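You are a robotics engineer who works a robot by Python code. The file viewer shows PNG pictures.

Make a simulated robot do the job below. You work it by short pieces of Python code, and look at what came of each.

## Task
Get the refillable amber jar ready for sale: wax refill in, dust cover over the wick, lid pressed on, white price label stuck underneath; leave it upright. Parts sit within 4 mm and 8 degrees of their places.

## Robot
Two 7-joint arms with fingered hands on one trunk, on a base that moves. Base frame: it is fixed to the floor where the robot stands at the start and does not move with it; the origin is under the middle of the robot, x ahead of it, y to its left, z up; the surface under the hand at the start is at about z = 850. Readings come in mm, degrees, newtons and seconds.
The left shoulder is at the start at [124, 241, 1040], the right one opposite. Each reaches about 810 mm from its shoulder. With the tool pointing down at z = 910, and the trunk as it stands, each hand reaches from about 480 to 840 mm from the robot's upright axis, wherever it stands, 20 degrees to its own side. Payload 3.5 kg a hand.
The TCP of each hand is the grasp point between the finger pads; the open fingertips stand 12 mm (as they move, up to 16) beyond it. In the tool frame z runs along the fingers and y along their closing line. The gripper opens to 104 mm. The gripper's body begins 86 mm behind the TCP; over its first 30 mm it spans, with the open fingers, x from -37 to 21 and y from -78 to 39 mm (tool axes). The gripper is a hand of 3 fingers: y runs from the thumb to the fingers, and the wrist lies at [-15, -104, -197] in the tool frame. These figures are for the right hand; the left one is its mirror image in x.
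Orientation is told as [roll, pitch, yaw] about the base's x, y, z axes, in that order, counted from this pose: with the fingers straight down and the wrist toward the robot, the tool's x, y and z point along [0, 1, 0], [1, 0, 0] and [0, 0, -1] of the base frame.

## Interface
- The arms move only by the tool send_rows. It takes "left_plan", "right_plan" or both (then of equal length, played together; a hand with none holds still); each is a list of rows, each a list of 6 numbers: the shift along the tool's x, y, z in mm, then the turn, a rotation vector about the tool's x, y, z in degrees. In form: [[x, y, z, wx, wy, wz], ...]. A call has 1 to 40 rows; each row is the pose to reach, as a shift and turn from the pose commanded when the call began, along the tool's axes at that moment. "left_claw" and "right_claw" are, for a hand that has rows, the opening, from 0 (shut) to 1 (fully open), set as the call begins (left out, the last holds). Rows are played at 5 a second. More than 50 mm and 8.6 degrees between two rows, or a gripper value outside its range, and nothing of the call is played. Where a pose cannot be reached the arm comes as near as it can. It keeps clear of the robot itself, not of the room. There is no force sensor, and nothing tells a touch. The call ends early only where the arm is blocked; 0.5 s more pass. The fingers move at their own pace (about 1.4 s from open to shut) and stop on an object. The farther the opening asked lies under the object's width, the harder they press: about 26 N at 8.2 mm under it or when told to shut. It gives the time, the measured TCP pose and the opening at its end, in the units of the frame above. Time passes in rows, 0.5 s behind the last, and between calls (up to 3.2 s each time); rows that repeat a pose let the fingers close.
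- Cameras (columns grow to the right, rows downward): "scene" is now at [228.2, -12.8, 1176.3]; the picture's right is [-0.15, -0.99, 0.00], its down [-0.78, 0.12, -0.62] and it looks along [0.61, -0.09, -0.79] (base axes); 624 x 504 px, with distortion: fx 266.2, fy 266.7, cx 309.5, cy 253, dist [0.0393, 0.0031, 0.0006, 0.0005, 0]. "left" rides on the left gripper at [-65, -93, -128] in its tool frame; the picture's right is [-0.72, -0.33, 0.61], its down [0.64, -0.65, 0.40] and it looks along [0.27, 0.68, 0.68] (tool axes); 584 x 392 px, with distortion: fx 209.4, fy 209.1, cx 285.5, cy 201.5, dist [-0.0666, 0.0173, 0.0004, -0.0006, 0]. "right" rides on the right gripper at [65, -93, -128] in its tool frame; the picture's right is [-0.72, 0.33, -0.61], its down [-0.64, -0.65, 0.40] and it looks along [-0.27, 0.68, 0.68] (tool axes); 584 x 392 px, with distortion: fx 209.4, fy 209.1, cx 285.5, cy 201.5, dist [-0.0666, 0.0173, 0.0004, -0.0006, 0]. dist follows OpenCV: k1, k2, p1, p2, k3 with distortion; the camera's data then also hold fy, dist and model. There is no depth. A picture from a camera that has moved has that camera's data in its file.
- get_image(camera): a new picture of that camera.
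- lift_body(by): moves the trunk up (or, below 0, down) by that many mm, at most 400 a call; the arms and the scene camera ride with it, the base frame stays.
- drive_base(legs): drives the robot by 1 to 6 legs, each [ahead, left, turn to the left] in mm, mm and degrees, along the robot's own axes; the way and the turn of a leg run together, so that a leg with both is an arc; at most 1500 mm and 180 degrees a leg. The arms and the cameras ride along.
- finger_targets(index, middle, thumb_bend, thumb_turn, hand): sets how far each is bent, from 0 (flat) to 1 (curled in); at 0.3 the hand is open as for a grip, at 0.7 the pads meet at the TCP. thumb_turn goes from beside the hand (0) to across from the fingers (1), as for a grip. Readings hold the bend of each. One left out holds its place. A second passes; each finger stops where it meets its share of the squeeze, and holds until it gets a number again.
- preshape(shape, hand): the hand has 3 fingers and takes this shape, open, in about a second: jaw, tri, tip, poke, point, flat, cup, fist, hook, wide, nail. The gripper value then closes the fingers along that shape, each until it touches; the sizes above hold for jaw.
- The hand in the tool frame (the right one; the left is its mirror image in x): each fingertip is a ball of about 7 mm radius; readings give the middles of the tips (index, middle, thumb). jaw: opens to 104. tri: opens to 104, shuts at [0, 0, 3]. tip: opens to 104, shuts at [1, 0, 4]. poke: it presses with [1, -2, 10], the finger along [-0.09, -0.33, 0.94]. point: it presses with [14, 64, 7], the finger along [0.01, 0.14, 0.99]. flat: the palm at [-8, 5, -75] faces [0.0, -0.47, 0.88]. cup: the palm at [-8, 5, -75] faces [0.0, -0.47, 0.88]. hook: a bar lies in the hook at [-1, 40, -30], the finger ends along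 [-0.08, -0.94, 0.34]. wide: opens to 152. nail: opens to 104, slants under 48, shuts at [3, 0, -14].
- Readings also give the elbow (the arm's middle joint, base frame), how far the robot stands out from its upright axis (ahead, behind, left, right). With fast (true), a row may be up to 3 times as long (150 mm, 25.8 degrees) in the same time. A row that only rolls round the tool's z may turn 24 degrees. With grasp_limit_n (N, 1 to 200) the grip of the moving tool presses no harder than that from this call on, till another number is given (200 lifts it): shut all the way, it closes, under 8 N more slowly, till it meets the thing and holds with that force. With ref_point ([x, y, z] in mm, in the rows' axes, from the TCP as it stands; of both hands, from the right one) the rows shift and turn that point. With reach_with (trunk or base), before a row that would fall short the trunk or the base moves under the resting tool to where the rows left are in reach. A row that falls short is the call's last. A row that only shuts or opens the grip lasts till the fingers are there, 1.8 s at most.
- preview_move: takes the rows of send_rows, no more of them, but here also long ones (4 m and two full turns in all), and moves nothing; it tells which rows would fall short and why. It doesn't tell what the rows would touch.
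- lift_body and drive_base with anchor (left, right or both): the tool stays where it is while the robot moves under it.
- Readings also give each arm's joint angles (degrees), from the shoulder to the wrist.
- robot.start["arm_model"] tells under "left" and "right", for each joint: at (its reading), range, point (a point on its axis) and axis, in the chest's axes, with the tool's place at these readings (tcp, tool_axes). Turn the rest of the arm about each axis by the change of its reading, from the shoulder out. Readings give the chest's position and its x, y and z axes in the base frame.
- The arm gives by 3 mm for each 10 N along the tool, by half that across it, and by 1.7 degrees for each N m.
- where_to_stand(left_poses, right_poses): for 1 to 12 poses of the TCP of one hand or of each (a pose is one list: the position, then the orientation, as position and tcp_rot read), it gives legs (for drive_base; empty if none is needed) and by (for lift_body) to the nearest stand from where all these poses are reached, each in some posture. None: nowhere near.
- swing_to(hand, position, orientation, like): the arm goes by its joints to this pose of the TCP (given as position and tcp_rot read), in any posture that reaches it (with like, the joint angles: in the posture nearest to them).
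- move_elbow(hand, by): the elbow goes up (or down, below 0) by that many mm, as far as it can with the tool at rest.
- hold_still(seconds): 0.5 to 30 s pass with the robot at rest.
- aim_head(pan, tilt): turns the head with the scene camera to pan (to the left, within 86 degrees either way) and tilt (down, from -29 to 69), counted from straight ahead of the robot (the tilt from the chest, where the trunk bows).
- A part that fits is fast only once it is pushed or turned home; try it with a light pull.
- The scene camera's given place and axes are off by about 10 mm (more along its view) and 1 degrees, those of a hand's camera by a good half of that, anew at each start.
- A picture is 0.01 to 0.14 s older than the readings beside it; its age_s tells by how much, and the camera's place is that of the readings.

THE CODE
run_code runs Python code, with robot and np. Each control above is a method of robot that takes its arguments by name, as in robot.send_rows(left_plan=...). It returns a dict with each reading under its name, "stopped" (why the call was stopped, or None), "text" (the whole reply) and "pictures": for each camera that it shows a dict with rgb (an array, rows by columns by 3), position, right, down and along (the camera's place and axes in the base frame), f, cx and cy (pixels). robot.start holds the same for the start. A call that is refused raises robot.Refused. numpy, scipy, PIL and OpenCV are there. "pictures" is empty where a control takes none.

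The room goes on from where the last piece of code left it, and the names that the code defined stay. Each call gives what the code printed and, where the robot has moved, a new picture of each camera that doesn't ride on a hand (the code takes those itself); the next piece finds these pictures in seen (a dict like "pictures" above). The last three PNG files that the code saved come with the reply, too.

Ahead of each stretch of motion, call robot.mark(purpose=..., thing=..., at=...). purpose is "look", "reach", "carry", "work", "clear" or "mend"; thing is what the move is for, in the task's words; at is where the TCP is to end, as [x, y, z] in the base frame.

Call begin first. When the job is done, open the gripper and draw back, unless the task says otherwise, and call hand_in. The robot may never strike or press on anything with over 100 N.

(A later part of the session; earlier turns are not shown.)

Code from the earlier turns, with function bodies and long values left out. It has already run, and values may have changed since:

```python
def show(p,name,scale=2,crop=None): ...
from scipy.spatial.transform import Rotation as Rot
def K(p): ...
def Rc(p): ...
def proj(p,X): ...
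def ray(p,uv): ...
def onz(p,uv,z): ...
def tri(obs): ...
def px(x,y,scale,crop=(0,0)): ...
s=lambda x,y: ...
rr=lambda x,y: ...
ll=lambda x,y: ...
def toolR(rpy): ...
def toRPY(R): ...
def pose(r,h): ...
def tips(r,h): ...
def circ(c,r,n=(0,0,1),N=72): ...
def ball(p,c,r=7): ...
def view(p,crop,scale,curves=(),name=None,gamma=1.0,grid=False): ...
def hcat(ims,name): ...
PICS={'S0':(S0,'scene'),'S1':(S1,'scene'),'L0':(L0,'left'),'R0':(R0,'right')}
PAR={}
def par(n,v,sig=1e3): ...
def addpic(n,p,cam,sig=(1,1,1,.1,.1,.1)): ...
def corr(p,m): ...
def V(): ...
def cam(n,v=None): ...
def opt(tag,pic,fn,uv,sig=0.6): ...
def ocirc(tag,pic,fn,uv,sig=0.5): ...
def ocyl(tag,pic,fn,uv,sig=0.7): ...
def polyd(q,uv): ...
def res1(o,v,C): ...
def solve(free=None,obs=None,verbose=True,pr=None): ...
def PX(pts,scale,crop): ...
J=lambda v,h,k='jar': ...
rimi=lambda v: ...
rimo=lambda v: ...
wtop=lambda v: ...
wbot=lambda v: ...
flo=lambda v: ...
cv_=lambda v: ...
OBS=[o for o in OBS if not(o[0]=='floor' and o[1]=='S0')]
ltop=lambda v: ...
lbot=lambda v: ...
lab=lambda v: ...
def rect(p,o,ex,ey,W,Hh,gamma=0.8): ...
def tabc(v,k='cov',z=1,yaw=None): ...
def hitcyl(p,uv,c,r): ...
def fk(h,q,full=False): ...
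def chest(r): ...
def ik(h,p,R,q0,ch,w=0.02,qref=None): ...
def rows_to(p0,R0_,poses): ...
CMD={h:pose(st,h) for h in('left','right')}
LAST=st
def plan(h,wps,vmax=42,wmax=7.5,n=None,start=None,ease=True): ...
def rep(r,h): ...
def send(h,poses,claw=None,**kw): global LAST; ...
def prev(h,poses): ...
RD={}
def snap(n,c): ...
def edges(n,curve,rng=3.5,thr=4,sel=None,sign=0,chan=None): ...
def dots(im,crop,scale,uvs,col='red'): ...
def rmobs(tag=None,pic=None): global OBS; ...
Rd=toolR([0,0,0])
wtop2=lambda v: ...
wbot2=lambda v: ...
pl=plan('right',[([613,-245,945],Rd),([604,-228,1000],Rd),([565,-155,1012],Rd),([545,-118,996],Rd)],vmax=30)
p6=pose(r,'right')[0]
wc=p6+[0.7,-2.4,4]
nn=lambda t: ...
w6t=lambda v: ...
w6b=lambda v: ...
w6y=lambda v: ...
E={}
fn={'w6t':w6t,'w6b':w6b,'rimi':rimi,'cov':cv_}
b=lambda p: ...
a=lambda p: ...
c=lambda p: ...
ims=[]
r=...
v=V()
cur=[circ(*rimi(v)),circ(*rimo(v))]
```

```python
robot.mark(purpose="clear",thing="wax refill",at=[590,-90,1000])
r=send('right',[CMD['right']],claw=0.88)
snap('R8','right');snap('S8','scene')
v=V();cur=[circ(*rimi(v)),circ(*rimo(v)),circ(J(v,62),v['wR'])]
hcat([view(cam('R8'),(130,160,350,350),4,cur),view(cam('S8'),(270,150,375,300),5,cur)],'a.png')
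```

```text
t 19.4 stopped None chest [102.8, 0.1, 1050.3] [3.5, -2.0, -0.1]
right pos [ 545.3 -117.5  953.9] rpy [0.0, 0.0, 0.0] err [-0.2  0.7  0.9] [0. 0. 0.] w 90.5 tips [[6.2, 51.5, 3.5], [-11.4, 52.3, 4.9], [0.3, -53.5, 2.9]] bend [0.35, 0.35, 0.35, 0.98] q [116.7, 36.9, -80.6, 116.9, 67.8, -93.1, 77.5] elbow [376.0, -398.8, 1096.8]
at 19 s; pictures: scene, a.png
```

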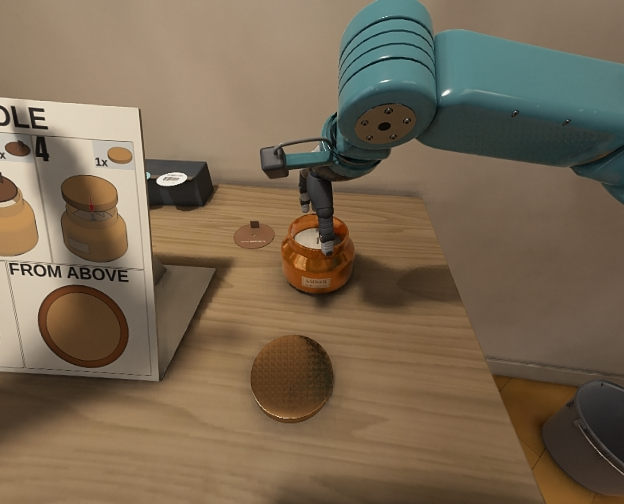

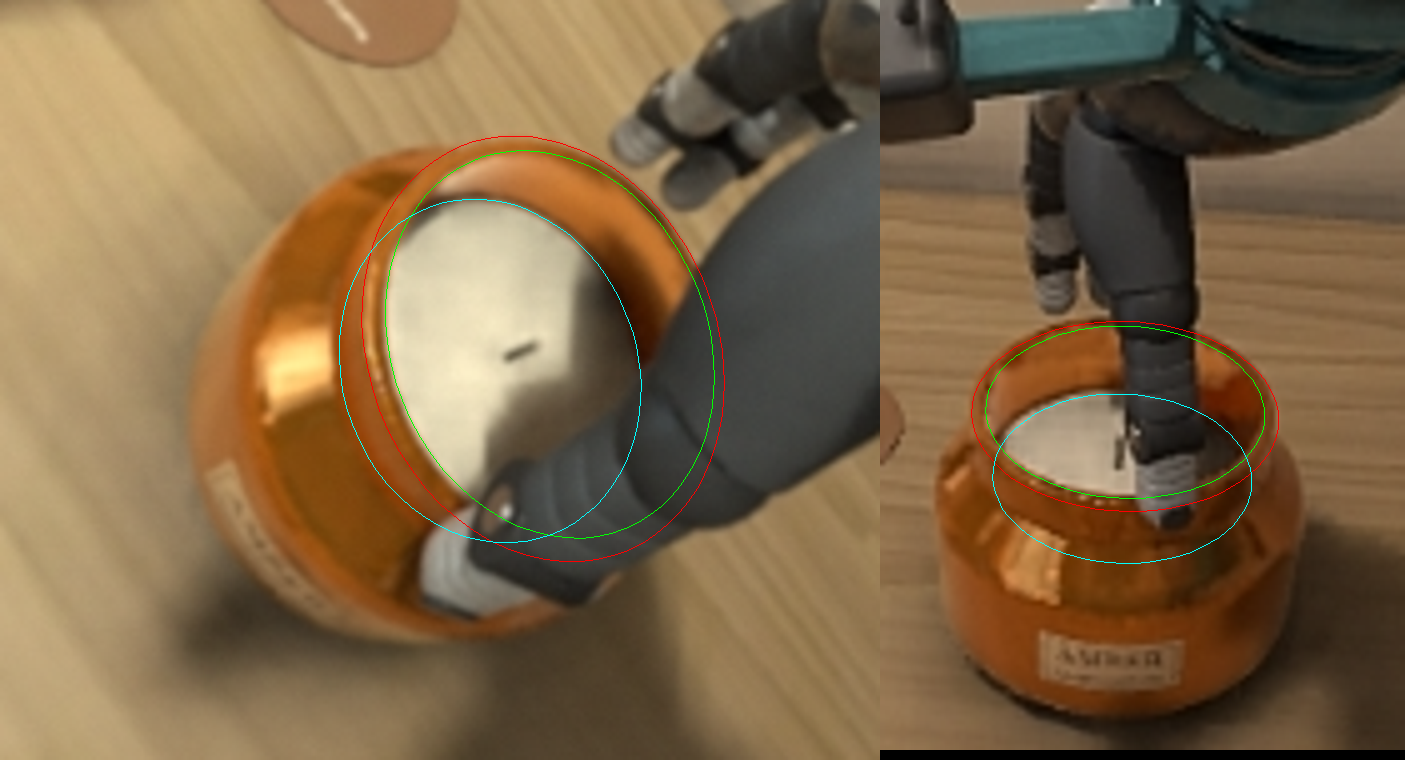

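```python
v=V()
cardP=np.array([v['card_br']+a_*(v['card_bl']-v['card_br'])+b_*(v['card_tr']-v['card_br']) for a_ in np.linspace(0,1,22) for b_ in np.linspace(0,1,16)])
UN=np.array([np.cos(np.radians(-19.6)),np.sin(np.radians(-19.6)),0])
def body(h,p,R,elbow=None):
    m=np.array([1 if h=='right' else -1,1,1.])
    T=lambda q:p+R@(np.array(q)*m)
    caps={'wrist':(T([-15,-104,-197]),T([-15,-70,-150]),52),'palm':(T([-10,-50,-125]),T([-8,5,-85]),36),'cam':(T([68,-102,-138]),T([15,-90,-150]),27)}
    if elbow is not None: caps['fore']=(T([-15,-104,-197]),np.array(elbow),56)
    return caps
def segd(a,b,X):
    d=b-a;t=np.clip((X-a)@d/(d@d),0,1);return np.linalg.norm(X-a-t[:,None]*d,axis=1).min()
def check(h,poses,obst={},ch=None,q0=None,every=1):
    q=np.array(LAST[h+'_joint angles'] if q0 is None else q0);ch=ch or chest(LAST);ob={'card':cardP,**obst}
    for i,(p,R) in enumerate(poses):
        q,e,ea,pts=ik(h,p,R,q,ch);caps=body(h,np.array(p),R,pts[3]);out={}
        for k,X in ob.items():
            out[k]=min((round(segd(a_,b_,X)-r_),n) for n,(a_,b_,r_) in caps.items())
        out['table']=min((round(min(a_[2],b_[2])-r_-851),n) for n,(a_,b_,r_) in caps.items())
        out['wall']=min((round(835-max(a_@UN,b_@UN)-r_),n) for n,(a_,b_,r_) in caps.items())
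        if i%every==0 or i==len(poses)-1: print(i,np.round(p),toRPY(R).round(0),'q',q.round(0),'e',round(e,1),round(ea,1),out)
    return q
Rc_=toolR([0,0,-10])
pl=plan('right',[([560,-115,975],toolR([0,0,-1])),([650,-75,965],toolR([0,0,-6])),([693,-27,905],Rc_)],vmax=38)
check('right',pl)
robot.mark(purpose="reach",thing="dust cover",at=[693,-27,868])
r=robot.preshape(shape='tip',hand='right');rep(r,'right')
r=send('right',pl,claw=0.27)
snap('R9','right');snap('S9','scene');snap('L9','left')
t9=tips(r,'right');print(t9.round(1));tb=tabc(v)[[0,1,2,3,0]]
view(cam('R9'),(130,140,350,330),6,[circ(*cv_(v)),tb]+[ball(cam('R9'),t) for t in t9],'a.png',0.7)
view(cam('S9'),(200,130,370,300),7,[circ(*cv_(v)),tb,circ(*rimi(v))]+[ball(cam('S9'),t) for t in t9],'b.png',0.7)
view(cam('L9'),(354,60,584,200),6,[circ(*cv_(v)),tb,circ(*rimi(v))]+[ball(cam('L9'),t) for t in t9],'c.png',0.7)
```

```text
0 [ 553. -117.  969.] [ 0.  0. -1.] q [118.  36. -80. 114.  69. -94.  76.] e 0.0 0.0 {'card': (119, 'cam'), 'table': (167, 'palm'), 'wall': (231, 'palm')}
1 [ 574. -111.  975.] [ 0.  0. -2.] q [119.  33. -80. 108.  69. -93.  74.] e 0.0 0.0 {'card': (101, 'cam'), 'table': (173, 'palm'), 'wall': (214, 'palm')}
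2 [607. -98. 972.] [ 0.  0. -4.] q [118.  28. -82.  99.  67. -92.  72.] e 0.0 0.0 {'card': (70, 'cam'), 'table': (170, 'palm'), 'wall': (187, 'palm')}
3 [640. -82. 967.] [ 0.  0. -5.] q [118.  22. -83.  88.  65. -89.  70.] e 0.0 0.0 {'card': (43, 'cam'), 'table': (165, 'palm'), 'wall': (162, 'palm')}
4 [662. -65. 958.] [ 0.  0. -7.] q [117.  17. -84.  80.  64. -87.  69.] e 0.0 0.0 {'card': (29, 'cam'), 'table': (156, 'palm'), 'wall': (147, 'palm')}
5 [680. -47. 936.] [ 0.  0. -8.] q [115.  12. -86.  73.  61. -85.  69.] e 0.0 0.0 {'card': (35, 'cam'), 'table': (134, 'palm'), 'wall': (136, 'palm')}
6 [690. -33. 915.] [  0.   0. -10.] q [113.   9. -87.  68.  60. -83.  70.] e 0.0 0.0 {'card': (44, 'fore'), 'table': (113, 'palm'), 'wall': (132, 'palm')}
7 [693. -27. 905.] [  0.   0. -10.] q [112.   7. -87.  66.  59. -82.  71.] e 0.0 0.0 {'card': (40, 'fore'), 'table': (103, 'palm'), 'wall': (131, 'palm')}
right pos [ 545.3 -117.6  953.9] rpy [0.0, 0.0, 0.0] err [-0.2  0.6  0.9] [0. 0. 0.] w 99.9 tips [[1.4, 56.1, 2.8], [-9.2, -2.7, -43.6], [-0.2, -59.7, 2.1]] bend [0.32, 0.91, 0.3, 0.97] q [116.7, 36.9, -80.5, 116.9, 67.8, -93.2, 77.5] elbow [376.0, -398.8, 1096.8]
t 22.4 stopped None chest [102.0, 0.2, 1050.7] [3.5, -2.0, -0.1]
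right pos [693.3 -24.6 905.9] rpy [0.3, 0.2, -9.9] err [0.3 2.4 0.9] [0.3 0.1 0.1] w 27.0 tips [[0.0, 20.7, 4.3], [-8.8, -3.9, -47.4], [-0.2, -20.8, 2.8]] bend [0.6, 0.93, 0.59, 1.0] q [112.1, 6.8, -87.5, 65.9, 59.3, -81.9, 70.3] elbow [420.9, -245.9, 1077.4]
[[713.7 -28.1 901.5]
 [688.1 -32.9 953.3]
 [672.8 -21.2 903.2]]
at 22 s; pictures: scene, a.png, b.png, c.png
```

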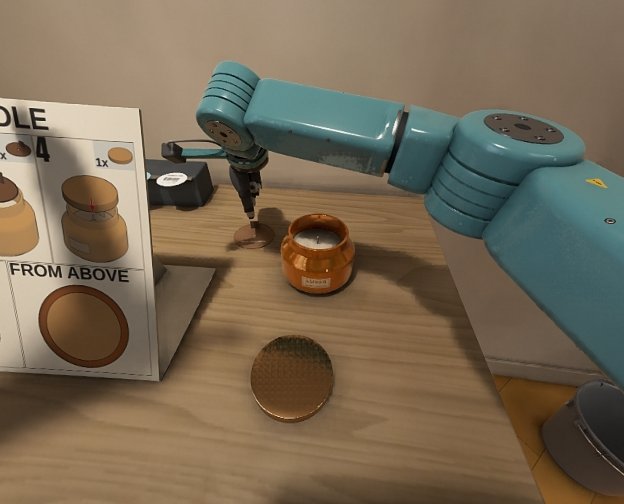

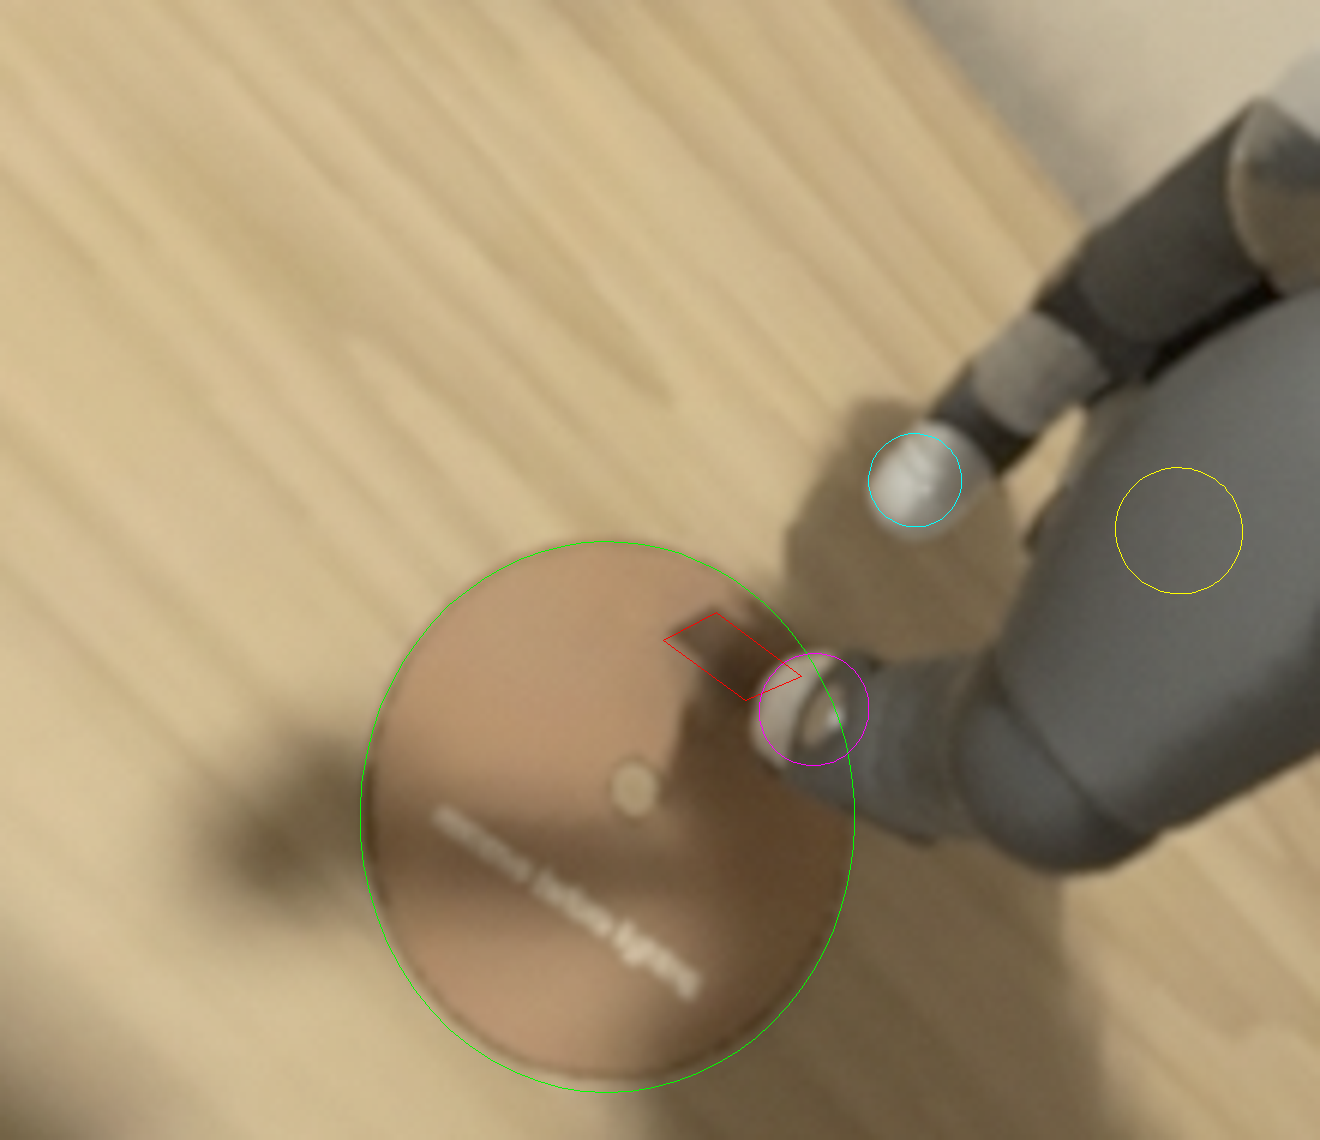

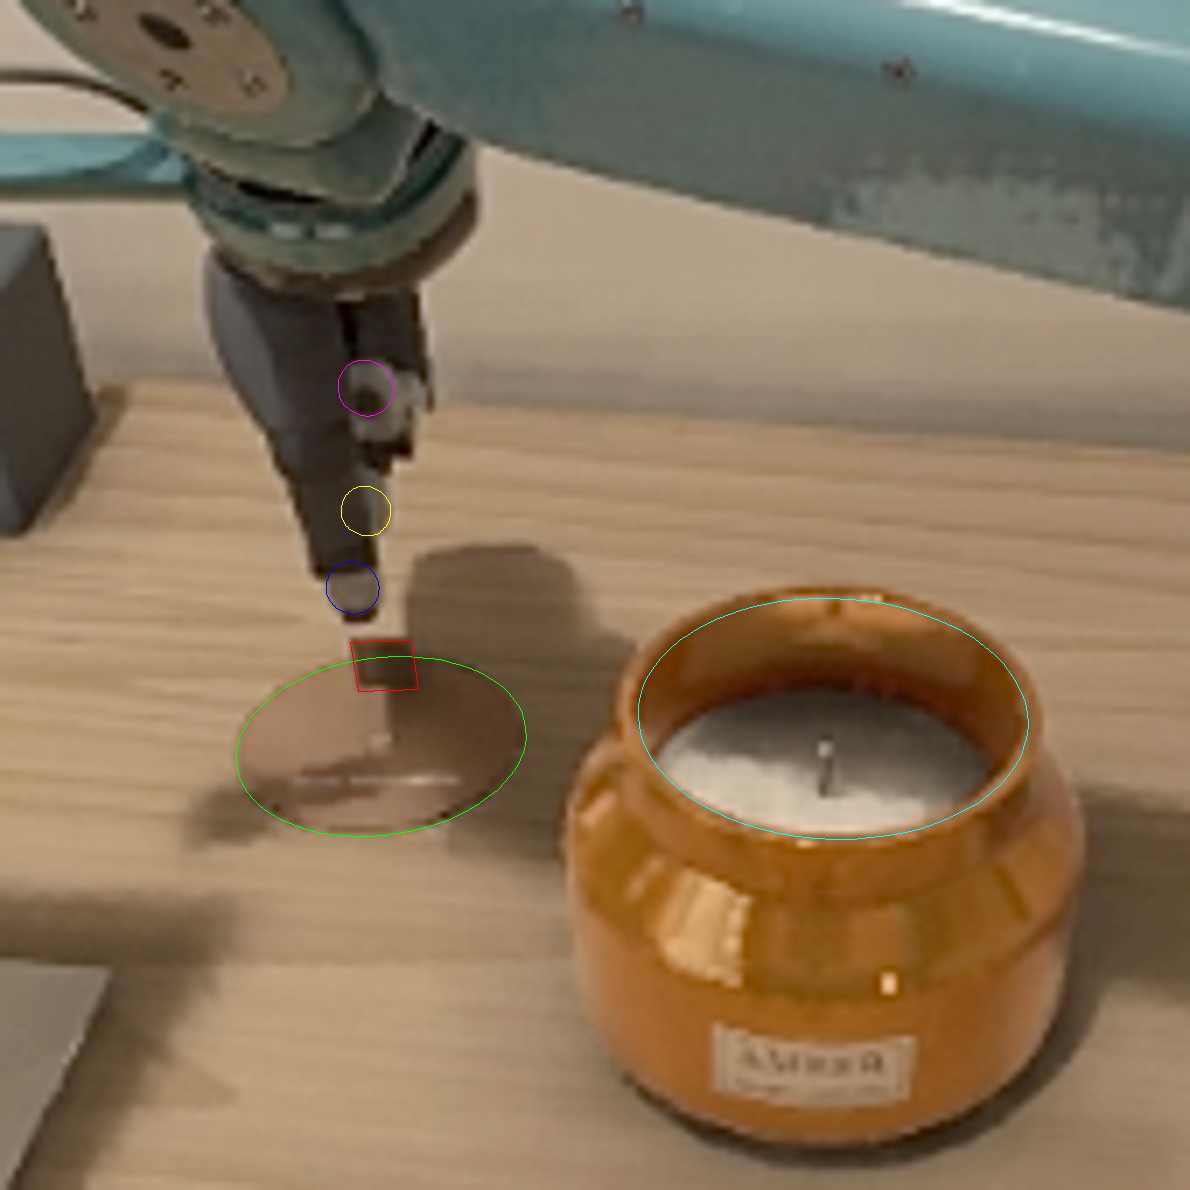

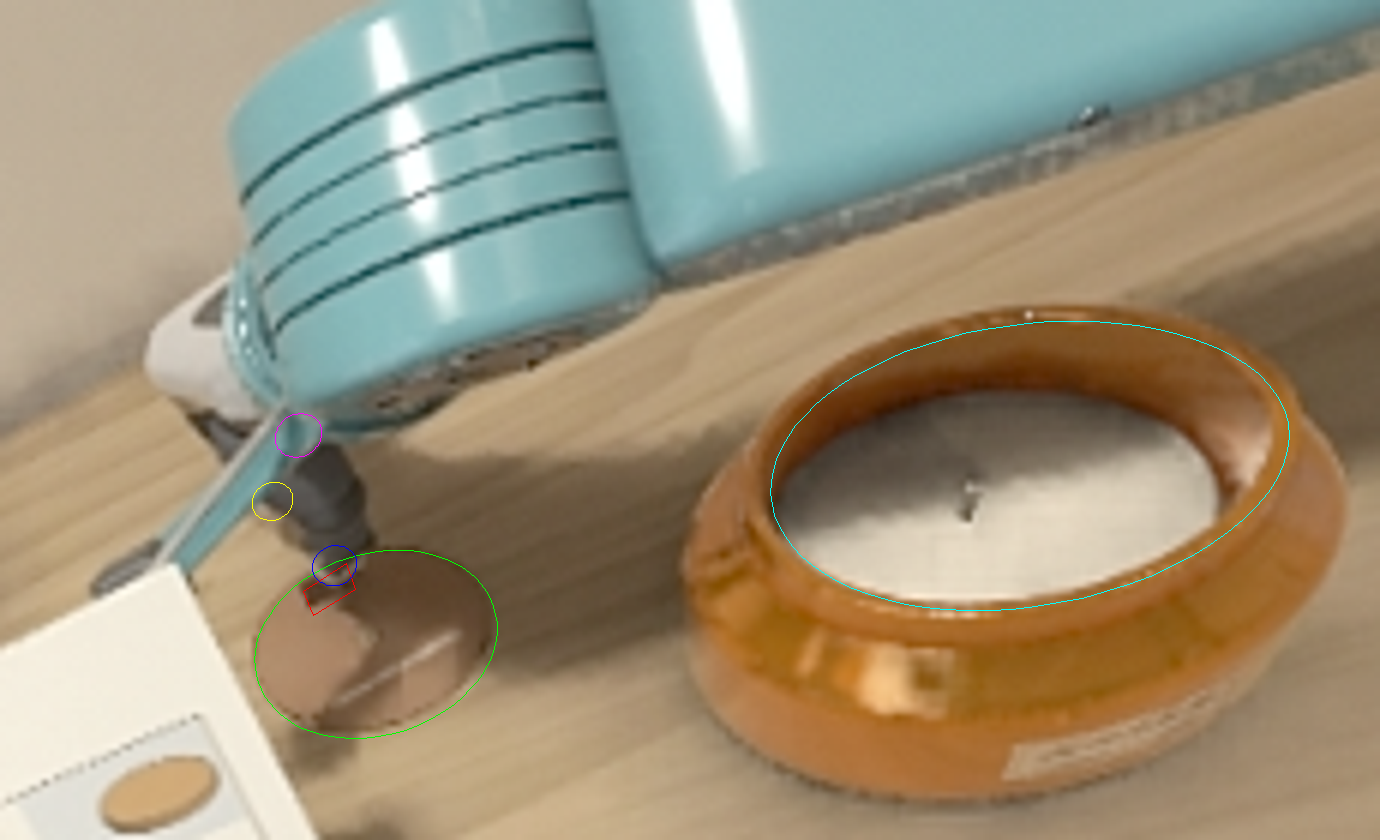

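```python
v=V()
e=edges('R9',circ(*cv_(v),N=40),3.5,2,lambda q:q[0]<250,1,[0,1,0]);ocirc('cov','R9',cv_,e,.5)
a=lambda p:PX(p,6,(130,140))
opt('hole','R9',lambda v:J(v,.7,'cov'),a([(634,789)]),.4)
opt('tab','R9',lambda v:tabc(v)[[0,3]],a([(720,602),(668,634)]),.7)
opt('tips','R9',lambda v,t=t9:t[[0,2]],a([(917,486),(808,712)]),1.5)
e2=edges('S9',circ(*rimi(v),N=24),2,3,None,1);ocirc('rimi','S9',rimi,e2,.6)
par('wz',63);par('wj',v['jar'],2)
b=lambda p:PX(p,7,(200,130));c=lambda p:PX(p,6,(354,60))
opt('wick','S9',lambda v:np.array([J(v,v['wz'],'wj'),J(v,v['wz']+v['wk'],'wj')]),b([(824,796),(826,746)]))
opt('wick','L9',lambda v:np.array([J(v,v['wz'],'wj'),J(v,v['wz']+v['wk'],'wj')]),c([(966,522),(973,482)]))
ocirc('rimi','L9',rimi,edges('L9',circ(*rimi(v),N=24),2,3,None,1),.6)
ocirc('rimi','R8',rimi,edges('R8',circ(*rimi(v),N=40),2,3,lambda q:q[0]<240 and 215<q[1]<280,-1,[0,0,1]),.6)
opt('wick','R8',lambda v:np.array([J(v,v['wz'],'wj'),J(v,v['wz']+v['wk'],'wj')]),PX([(503,358),(539,344)],4,(130,160)))
solve(pr=['zt','jar','jH','jRi','cov','cR','cYaw','tr','th','wz','wj','wk','m_right','e_R9','lid','lR','lH','white'])
v=V();print(tabc(v).round(1),tabc(v).mean(0))
print('text',onz(cam('R9'),a([(438,818),(695,990)]),v['zt']+1))
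for n in ['R1','R2','R3','R4','R5','R6','R7','R8','R9']:
    t,R=pose(RD[n],'right');print(n,((PICS[n][0]['position']-t)@R).round(1),((cam(n)['position']-t)@R).round(1))
```

```text
m_right [ 3.09  2.22 -4.43 -0.45  0.1   0.02] +- [0.7 0.7 1.  0.1 0.1 0.1]
zt [850.37] +- [1.]
jar [ 546.31 -120.63] +- [0.7 0.6]
jH [89.4] +- [0.5]
jRi [42.97] +- [0.1]
wk [15.12] +- [0.5]
cov [671.28 -22.34] +- [0.9 0.6]
cR [41.44] +- [0.1]
lid [377.44 -42.96] +- [0.7 0.7]
lR [49.96] +- [0.2]
lH [15.14] +- [0.9]
white [800.2  123.29 924.73] +- [1.8 0.8 1.3]
cYaw [-10.27] +- [0.8]
tr [24.25] +- [0.5]
th [17.82] +- [0.6]
e_R9 [ 0.01  0.31 -0.73 -0.02 -0.01 -0.01] +- [0.6 0.7 0.8 0.1 0.1 0.1]
wz [61.22] +- [1.5]
wj [ 547.17 -120.51] +- [1.  0.9]
big res: [('rimi', 'L0', 0.69), ('rimi', 'L6', 0.76)]
[[696.7 -18.  869.2]
 [693.6 -35.3 869.2]
 [693.6 -35.3 851.4]
 [696.7 -18.  851.4]] [695.13652064 -26.661704   860.28103917]
text [[655.74773878   4.53672117 851.37041728]
 [646.94568151 -42.2072506  851.37041728]]
R1 [  64.2  -91.1 -129.9] [  61.8  -95.2 -133.8]
R2 [  65.3  -92.7 -128.9] [  62.8  -96.1 -132.2]
R3 [  64.4  -91.3 -128.3] [  62.   -94.7 -132.3]
R4 [  64.8  -91.9 -128.8] [  62.3  -95.4 -132.8]
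R5 [  64.8  -91.8 -128.8] [  62.3  -95.3 -132.8]
R6 [  63.8  -92.4 -128.3] [  61.7  -95.1 -132.2]
R7 [  64.7  -92.3 -128.1] [  62.2  -95.8 -132.1]
R8 [  64.   -92.8 -128.1] [  61.6  -95.9 -132.3]
R9 [  63.3  -92.  -128.5] [  60.8  -96.2 -132.8]
at 22 s; pictures: none, as the robot has not moved
```

```python
Rc_=toolR([0,0,-10.4])
r=send('right',plan('right',[([695,-27.7,866.5],Rc_)],vmax=18))
snap('R10','right');v=V()
e=edges('R10',circ(*cv_(v),N=40),5,2,lambda q:q[0]<255,1,[0,1,0])
d=polyd(proj(cam('R10'),circ(*cv_(v))),e);print(len(e),d.round(1))
t9=tips(r,'right');print(t9.round(1));tb=tabc(v)[[0,1,2,3,0]]
err=pose(r,'right')[0]-np.array([695.1,-26.7,866.5]);print(err)
if np.linalg.norm(err)<2.0 and len(e)>8 and np.median(abs(d))<2:
    r=send('right',[CMD['right']],claw=0,grasp_limit_n=10)
snap('R11','right');snap('S11','scene')
t9=tips(r,'right');print(t9.round(1))
hcat([view(cam(n),(170,170,350,330),4.5,[circ(*cv_(v)),tb]+[ball(cam(n),t) for t in tips(RD[n],'right')],None,0.7) for n in('R10','R11')],'a.png')
view(cam('S11'),(215,170,295,260),10,[circ(*cv_(v)),tb]+[ball(cam('S11'),t) for t in t9],'b.png',0.7)
```

```text
t 23.7 stopped None chest [102.1, 0.3, 1050.7] [3.5, -2.0, -0.1]
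right pos [694.8 -27.5 866.9] rpy [0.2, 0.2, -10.4] err [-0.2  0.2  0.4] [ 0.2  0.2 -0. ] w 28.4 tips [[0.1, 21.2, 3.3], [-8.8, -3.9, -47.4], [-0.1, -21.7, 3.3]] bend [0.59, 0.93, 0.59, 1.0] q [108.2, 7.0, -88.8, 66.4, 56.2, -79.5, 72.6] elbow [424.6, -249.0, 1057.1]
21 [-1.2 -1.6 -2.  -2.3 -2.7 -3.3 -2.9 -3.1 -3.  -3.  -3.3 -2.9 -2.6  1.3
  1.1  0.8  0.6  0.2 -0.1 -0.5 -0.8]
[[715.7 -31.2 863.5]
 [689.5 -35.6 914.3]
 [673.4 -23.7 863.7]]
[-0.3 -0.8  0.4]
[[715.7 -31.2 863.5]
 [689.5 -35.6 914.3]
 [673.4 -23.7 863.7]]
at 24 s; pictures: scene, a.png, b.png
```

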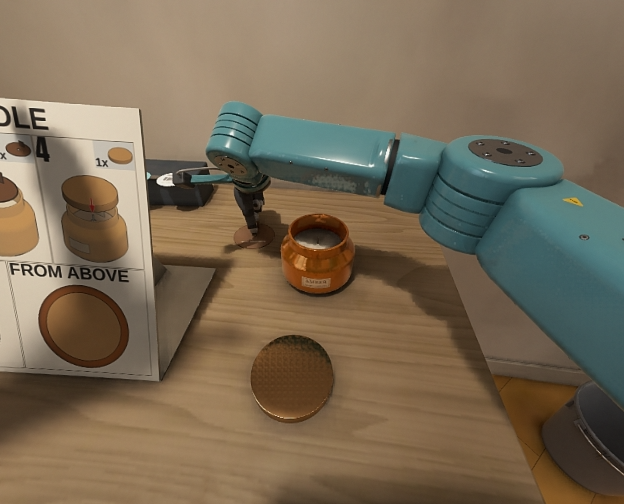

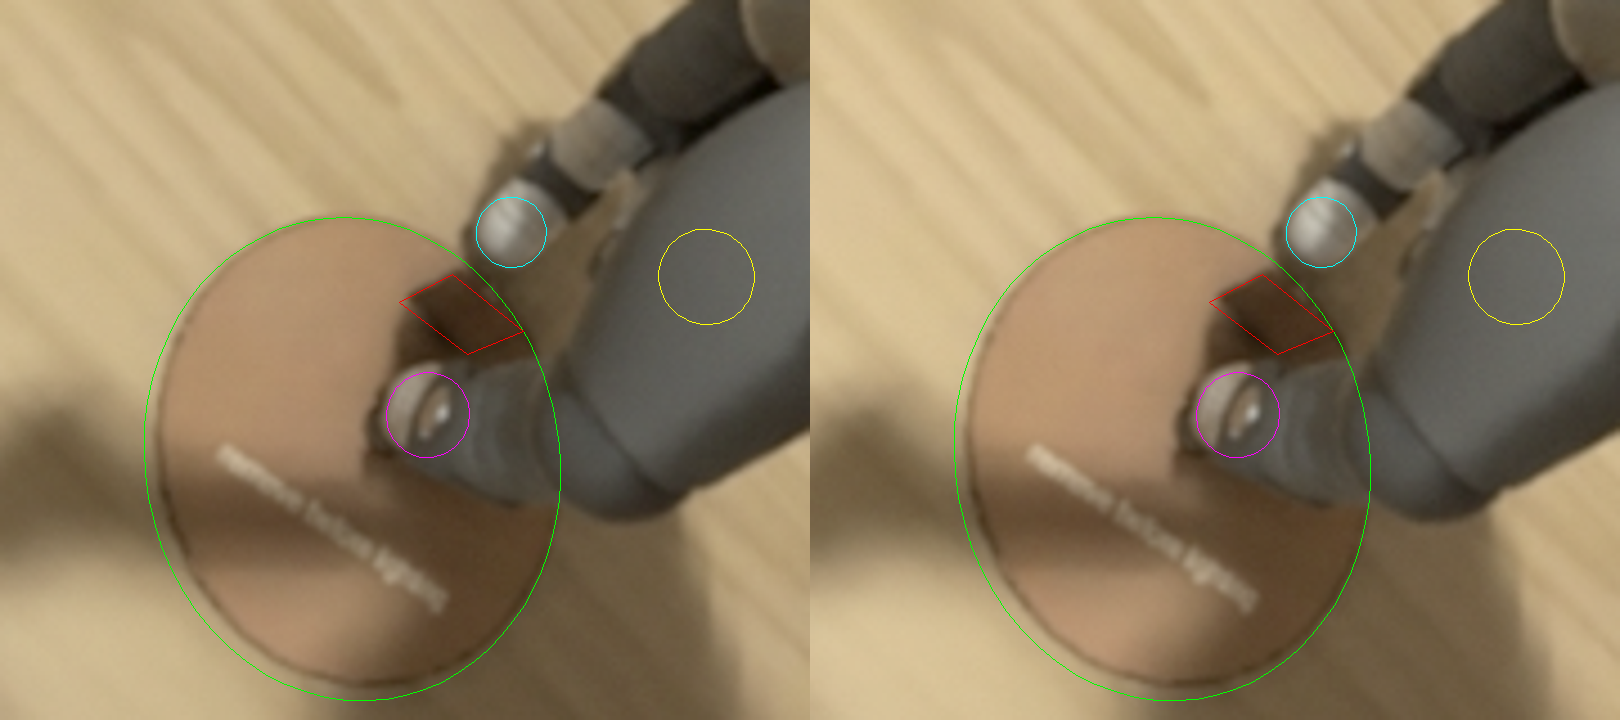

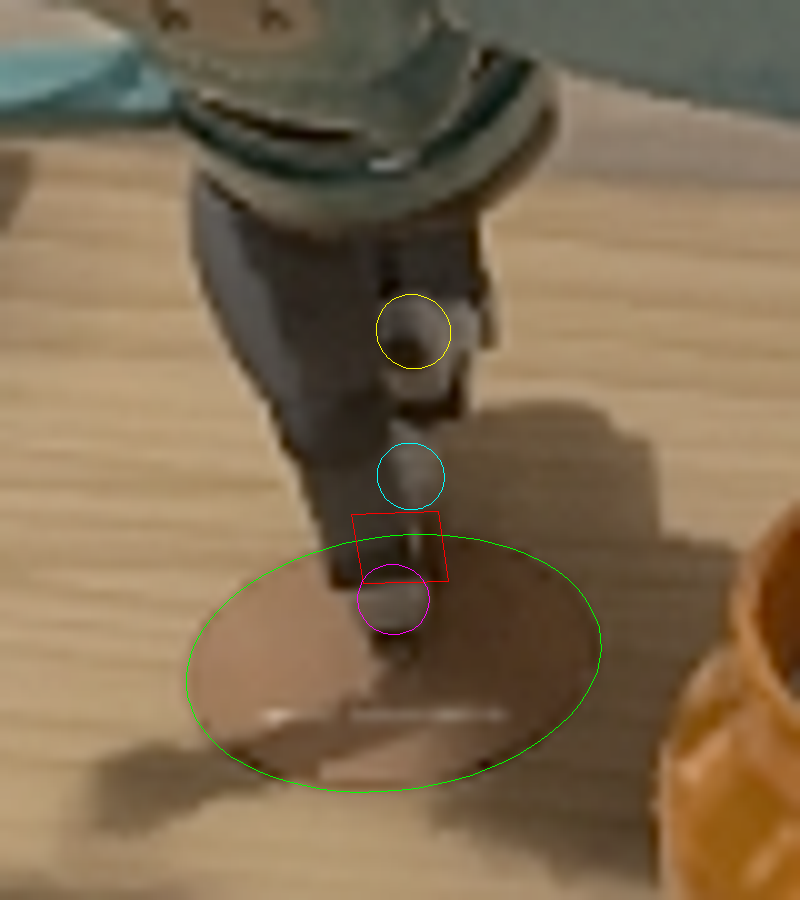

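```python
def top(n,c,half=90,z=None,res=0.25,gamma=0.8):
    z=V()['zt'] if z is None else z;N=int(2*half/res)
    return rect(cam(n),np.array([c[0]+half,c[1]+half,z]),np.array([0,-2*half,0]),np.array([-2*half,0,0]),N,N,gamma)
hcat([top(n,[671,-10],90,851) for n in('R9','R10')],'a.png')
par('cov2',V()['cov']);cv2_=lambda v:(J(v,0.7,'cov2'),v['cR'])
ocirc('cov2','R10',cv2_,e,.5)
solve(free=['cov2'],obs=[OBS[-1]]);print(V()['cov'])
t,R=pose(RD['R10'],'right');print(((PICS['R10'][0]['position']-t)@R).round(1))
```

```text
cov2 [673.08 -23.23] +- [0.1 0.1]
big res: []
[671.2779327  -22.34010665]
[  64.2  -90.8 -129.1]
at 24 s; pictures: a.png
```

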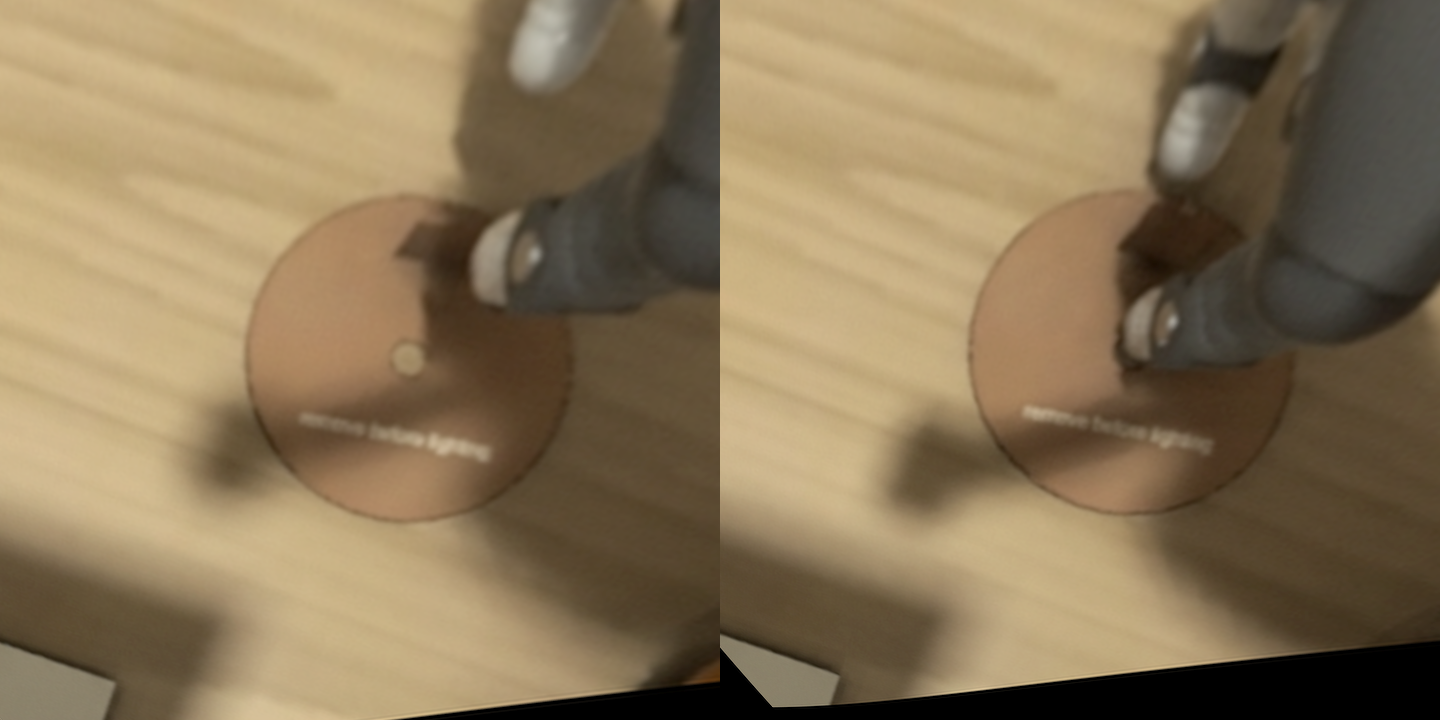

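```python
r=send('right',[(np.array([695.5,-27.5,866.5]),Rc_)],claw=0,grasp_limit_n=10)
snap('R12','right');v=V()
view(cam('R12'),(170,170,350,330),6,[circ(*cv2_(v)),tb]+[ball(cam('R12'),t) for t in tips(r,'right')],'a.png',0.7)
```

```text
t 25.4 stopped None chest [102.1, 0.2, 1050.7] [3.5, -2.0, -0.1]
right pos [694.8 -27.7 866.9] rpy [0.2, 0.2, -10.4] err [-0.7 -0.2  0.4] [ 0.2  0.2 -0. ] w 0.0 tips [[2.0, 0.8, 2.8], [-8.9, -3.7, -49.4], [-0.5, -8.7, 3.5]] bend [0.7, 0.94, 0.7, 1.0] q [108.2, 7.0, -88.8, 66.4, 56.2, -79.5, 72.6] elbow [424.6, -249.0, 1057.1]
at 25 s; pictures: scene, a.png
```

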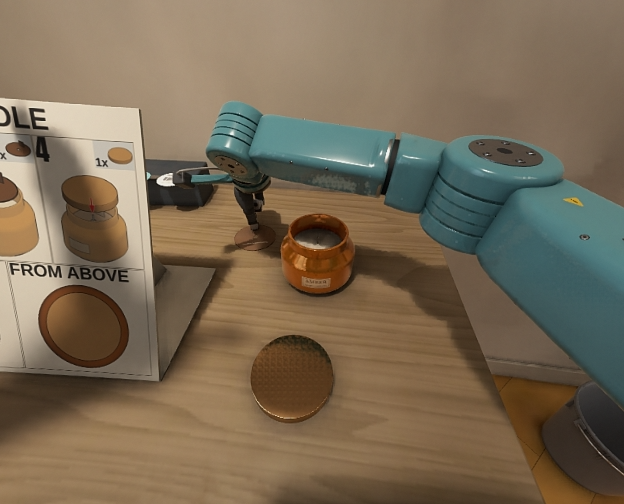

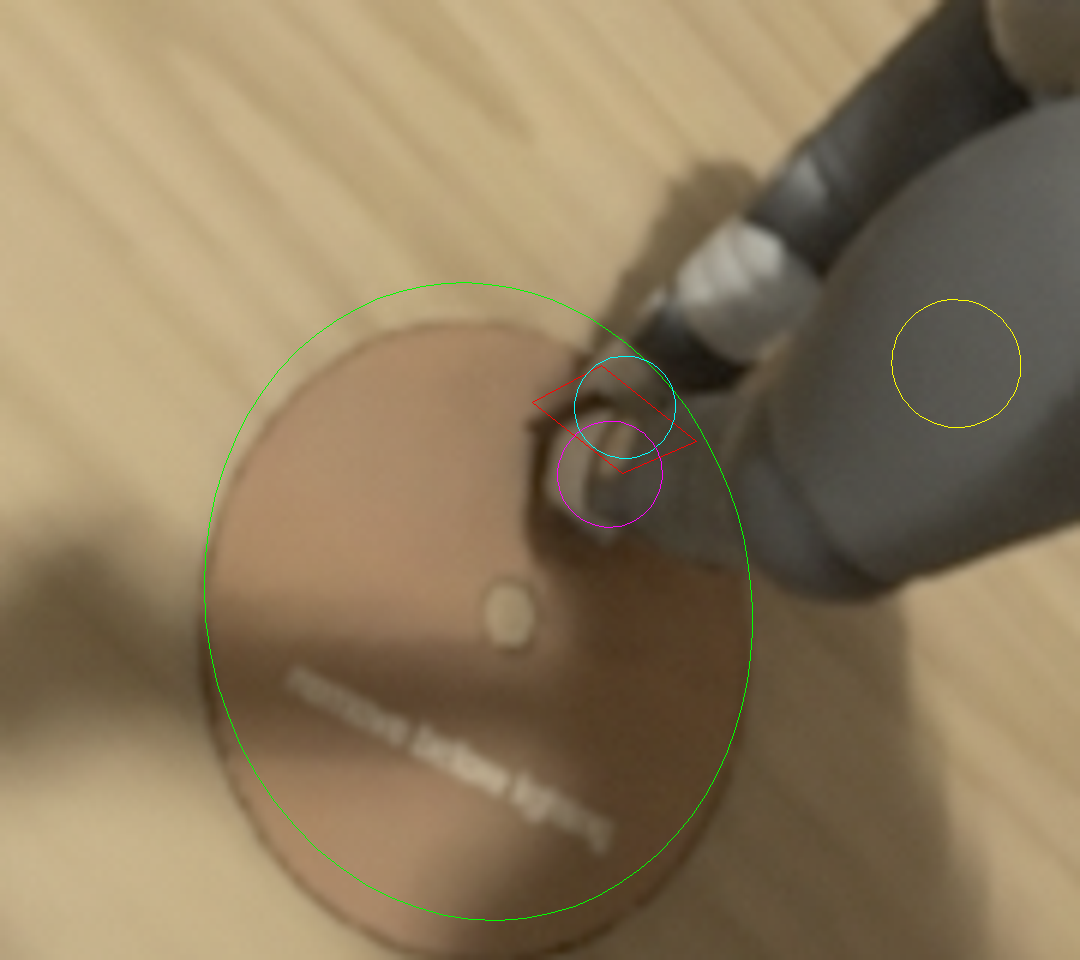

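```python
def discpose(v,k):
    x=v[k];R=Rot.from_euler('xyz',x[3:],degrees=True).as_matrix();return x[:3],R
def mkdisc(k,rk):
    def f(v):
        c,R=discpose(v,k);return c,(v[rk] if isinstance(rk,str) else rk),R[:,2]
    return f
def dpts(k,loc):
    def f(v):
        c,R=discpose(v,k);return c+np.array(loc,float)@R.T
    return f
# text ends in the cover's own frame
v=V();Rz=Rot.from_euler('z',v['cYaw'],degrees=True).as_matrix()
TXT=(onz(cam('R9'),PX([(438,818),(695,990)],6,(130,140)),v['zt']+1)-J(v,1,'cov'))@Rz;print(TXT.round(1))
par('c12',[667,-23,851.5,0,0,-10]);PAR['c12'][2]=np.array([50,50,4,8,8,30.])
a=lambda p:PX(p,6,(170,170))
o0=len(OBS)
ocirc('c12','R12',mkdisc('c12','cR'),a([(200,640),(215,520),(270,410),(360,340),(460,319),(550,340),(230,790),(300,890),(400,950),(600,935),(690,850),(730,780)]))
opt('c12','R12',dpts('c12',[[0,0,0]]),a([(509,615)]),.4);opt('c12','R12',dpts('c12',TXT),a([(291,678),(610,842)]),.7)
solve(free=['c12'],obs=OBS[o0:])
v=V();c_,R_=discpose(v,'c12');p_,Rt=pose(LAST,'right');print((c_-p_)@Rt)
```

```text
[[-20.1  23.7   0. ]
 [-20.4 -23.9   0. ]]
c12 [ 6.6825e+02 -2.4760e+01  8.4969e+02  3.2000e-01  1.2200e+00 -4.4900e+00] +- [0.3 0.4 0.7 0.9 1.  0.8]
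big res: []
[ -1.96625965 -26.5837423   17.29581323]
at 25 s; pictures: none, as the robot has not moved
```

```python
Rj=toolR([0,0,-23])
pl=plan('right',[([695,-32,900],Rc_),([675,-80,965],toolR([0,0,-11])),([615,-122,978],toolR([0,0,-18])),([573,-130.3,967],Rj)],vmax=30)
check('right',pl)
robot.mark(purpose="carry",thing="dust cover",at=[573,-130,935])
r=send('right',pl)
snap('R13','right');snap('S13','scene');snap('L13','left')
p_,Rt=pose(r,'right');cc=p_+Rt@[-1.5,-28,16];par('c13',np.r_[cc,0,0,-17]);PAR['c13'][2]=np.array([50,50,10,10,10,30.])
v=V();cur=[circ(*mkdisc('c13','cR')(v)),circ(*rimi(v)),circ(*rimo(v)),dpts('c13',TXT)(v)]
view(cam('R13'),(150,180,350,370),6,cur,'a.png',0.7)
view(cam('S13'),(270,160,375,280),10,cur,'b.png',0.7)
view(cam('L13'),(454,60,584,200),9,cur,'c.png',0.7)
```

```text
0 [695. -28. 880.] [  0.   0. -10.] q [109.   7. -88.  66.  57. -80.  72.] e 0.0 0.0 {'card': (48, 'fore'), 'table': (78, 'palm'), 'wall': (128, 'palm')}
1 [695. -33. 903.] [  0.   0. -10.] q [112.   8. -87.  66.  58. -82.  70.] e 0.0 0.0 {'card': (45, 'fore'), 'table': (101, 'palm'), 'wall': (127, 'palm')}
2 [691. -46. 930.] [  0.   0. -11.] q [114.  10. -86.  69.  60. -85.  69.] e 0.0 0.0 {'card': (46, 'cam'), 'table': (128, 'palm'), 'wall': (127, 'palm')}
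3 [683. -65. 953.] [  0.   0. -11.] q [116.  13. -84.  72.  62. -87.  69.] e 0.0 0.0 {'card': (39, 'cam'), 'table': (151, 'palm'), 'wall': (127, 'palm')}
4 [673. -83. 966.] [  0.   0. -11.] q [117.  17. -84.  77.  63. -89.  69.] e 0.0 0.0 {'card': (43, 'cam'), 'table': (164, 'palm'), 'wall': (131, 'palm')}
5 [ 653. -101.  973.] [  0.   0. -14.] q [118.  21. -83.  84.  64. -93.  74.] e 0.0 0.0 {'card': (50, 'cam'), 'table': (171, 'palm'), 'wall': (144, 'palm')}
6 [ 627. -117.  978.] [  0.   0. -17.] q [119.  25. -83.  92.  65. -97.  79.] e 0.0 0.0 {'card': (60, 'cam'), 'table': (176, 'palm'), 'wall': (164, 'palm')}
7 [ 601. -126.  976.] [  0.   0. -20.] q [ 119.   28.  -82.   99.   66. -101.   85.] e 0.0 0.0 {'card': (68, 'cam'), 'table': (174, 'palm'), 'wall': (186, 'palm')}
8 [ 581. -130.  970.] [  0.   0. -22.] q [ 119.   29.  -82.  104.   67. -104.   91.] e 0.0 0.0 {'card': (74, 'cam'), 'table': (168, 'palm'), 'wall': (203, 'palm')}
9 [ 573. -130.  967.] [  0.   0. -23.] q [ 119.   30.  -82.  106.   67. -105.   93.] e 0.0 0.0 {'card': (75, 'cam'), 'table': (165, 'palm'), 'wall': (211, 'palm')}
t 27.9 stopped None chest [102.6, -0.2, 1051.8] [3.5, -2.0, -0.1]
right pos [ 572.6 -129.5  967.2] rpy [0.2, 0.3, -23.0] err [-0.4  0.8  0.2] [ 0.3  0.2 -0. ] w 0.0 tips [[1.8, 3.0, 4.2], [-9.0, -2.2, -58.9], [-0.2, -7.0, 1.3]] bend [0.7, 1.0, 0.69, 1.0] q [120.0, 29.9, -83.8, 106.1, 67.9, -103.7, 93.6] elbow [388.7, -365.6, 1116.1]
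at 28 s; pictures: scene, a.png, b.png, c.png
```

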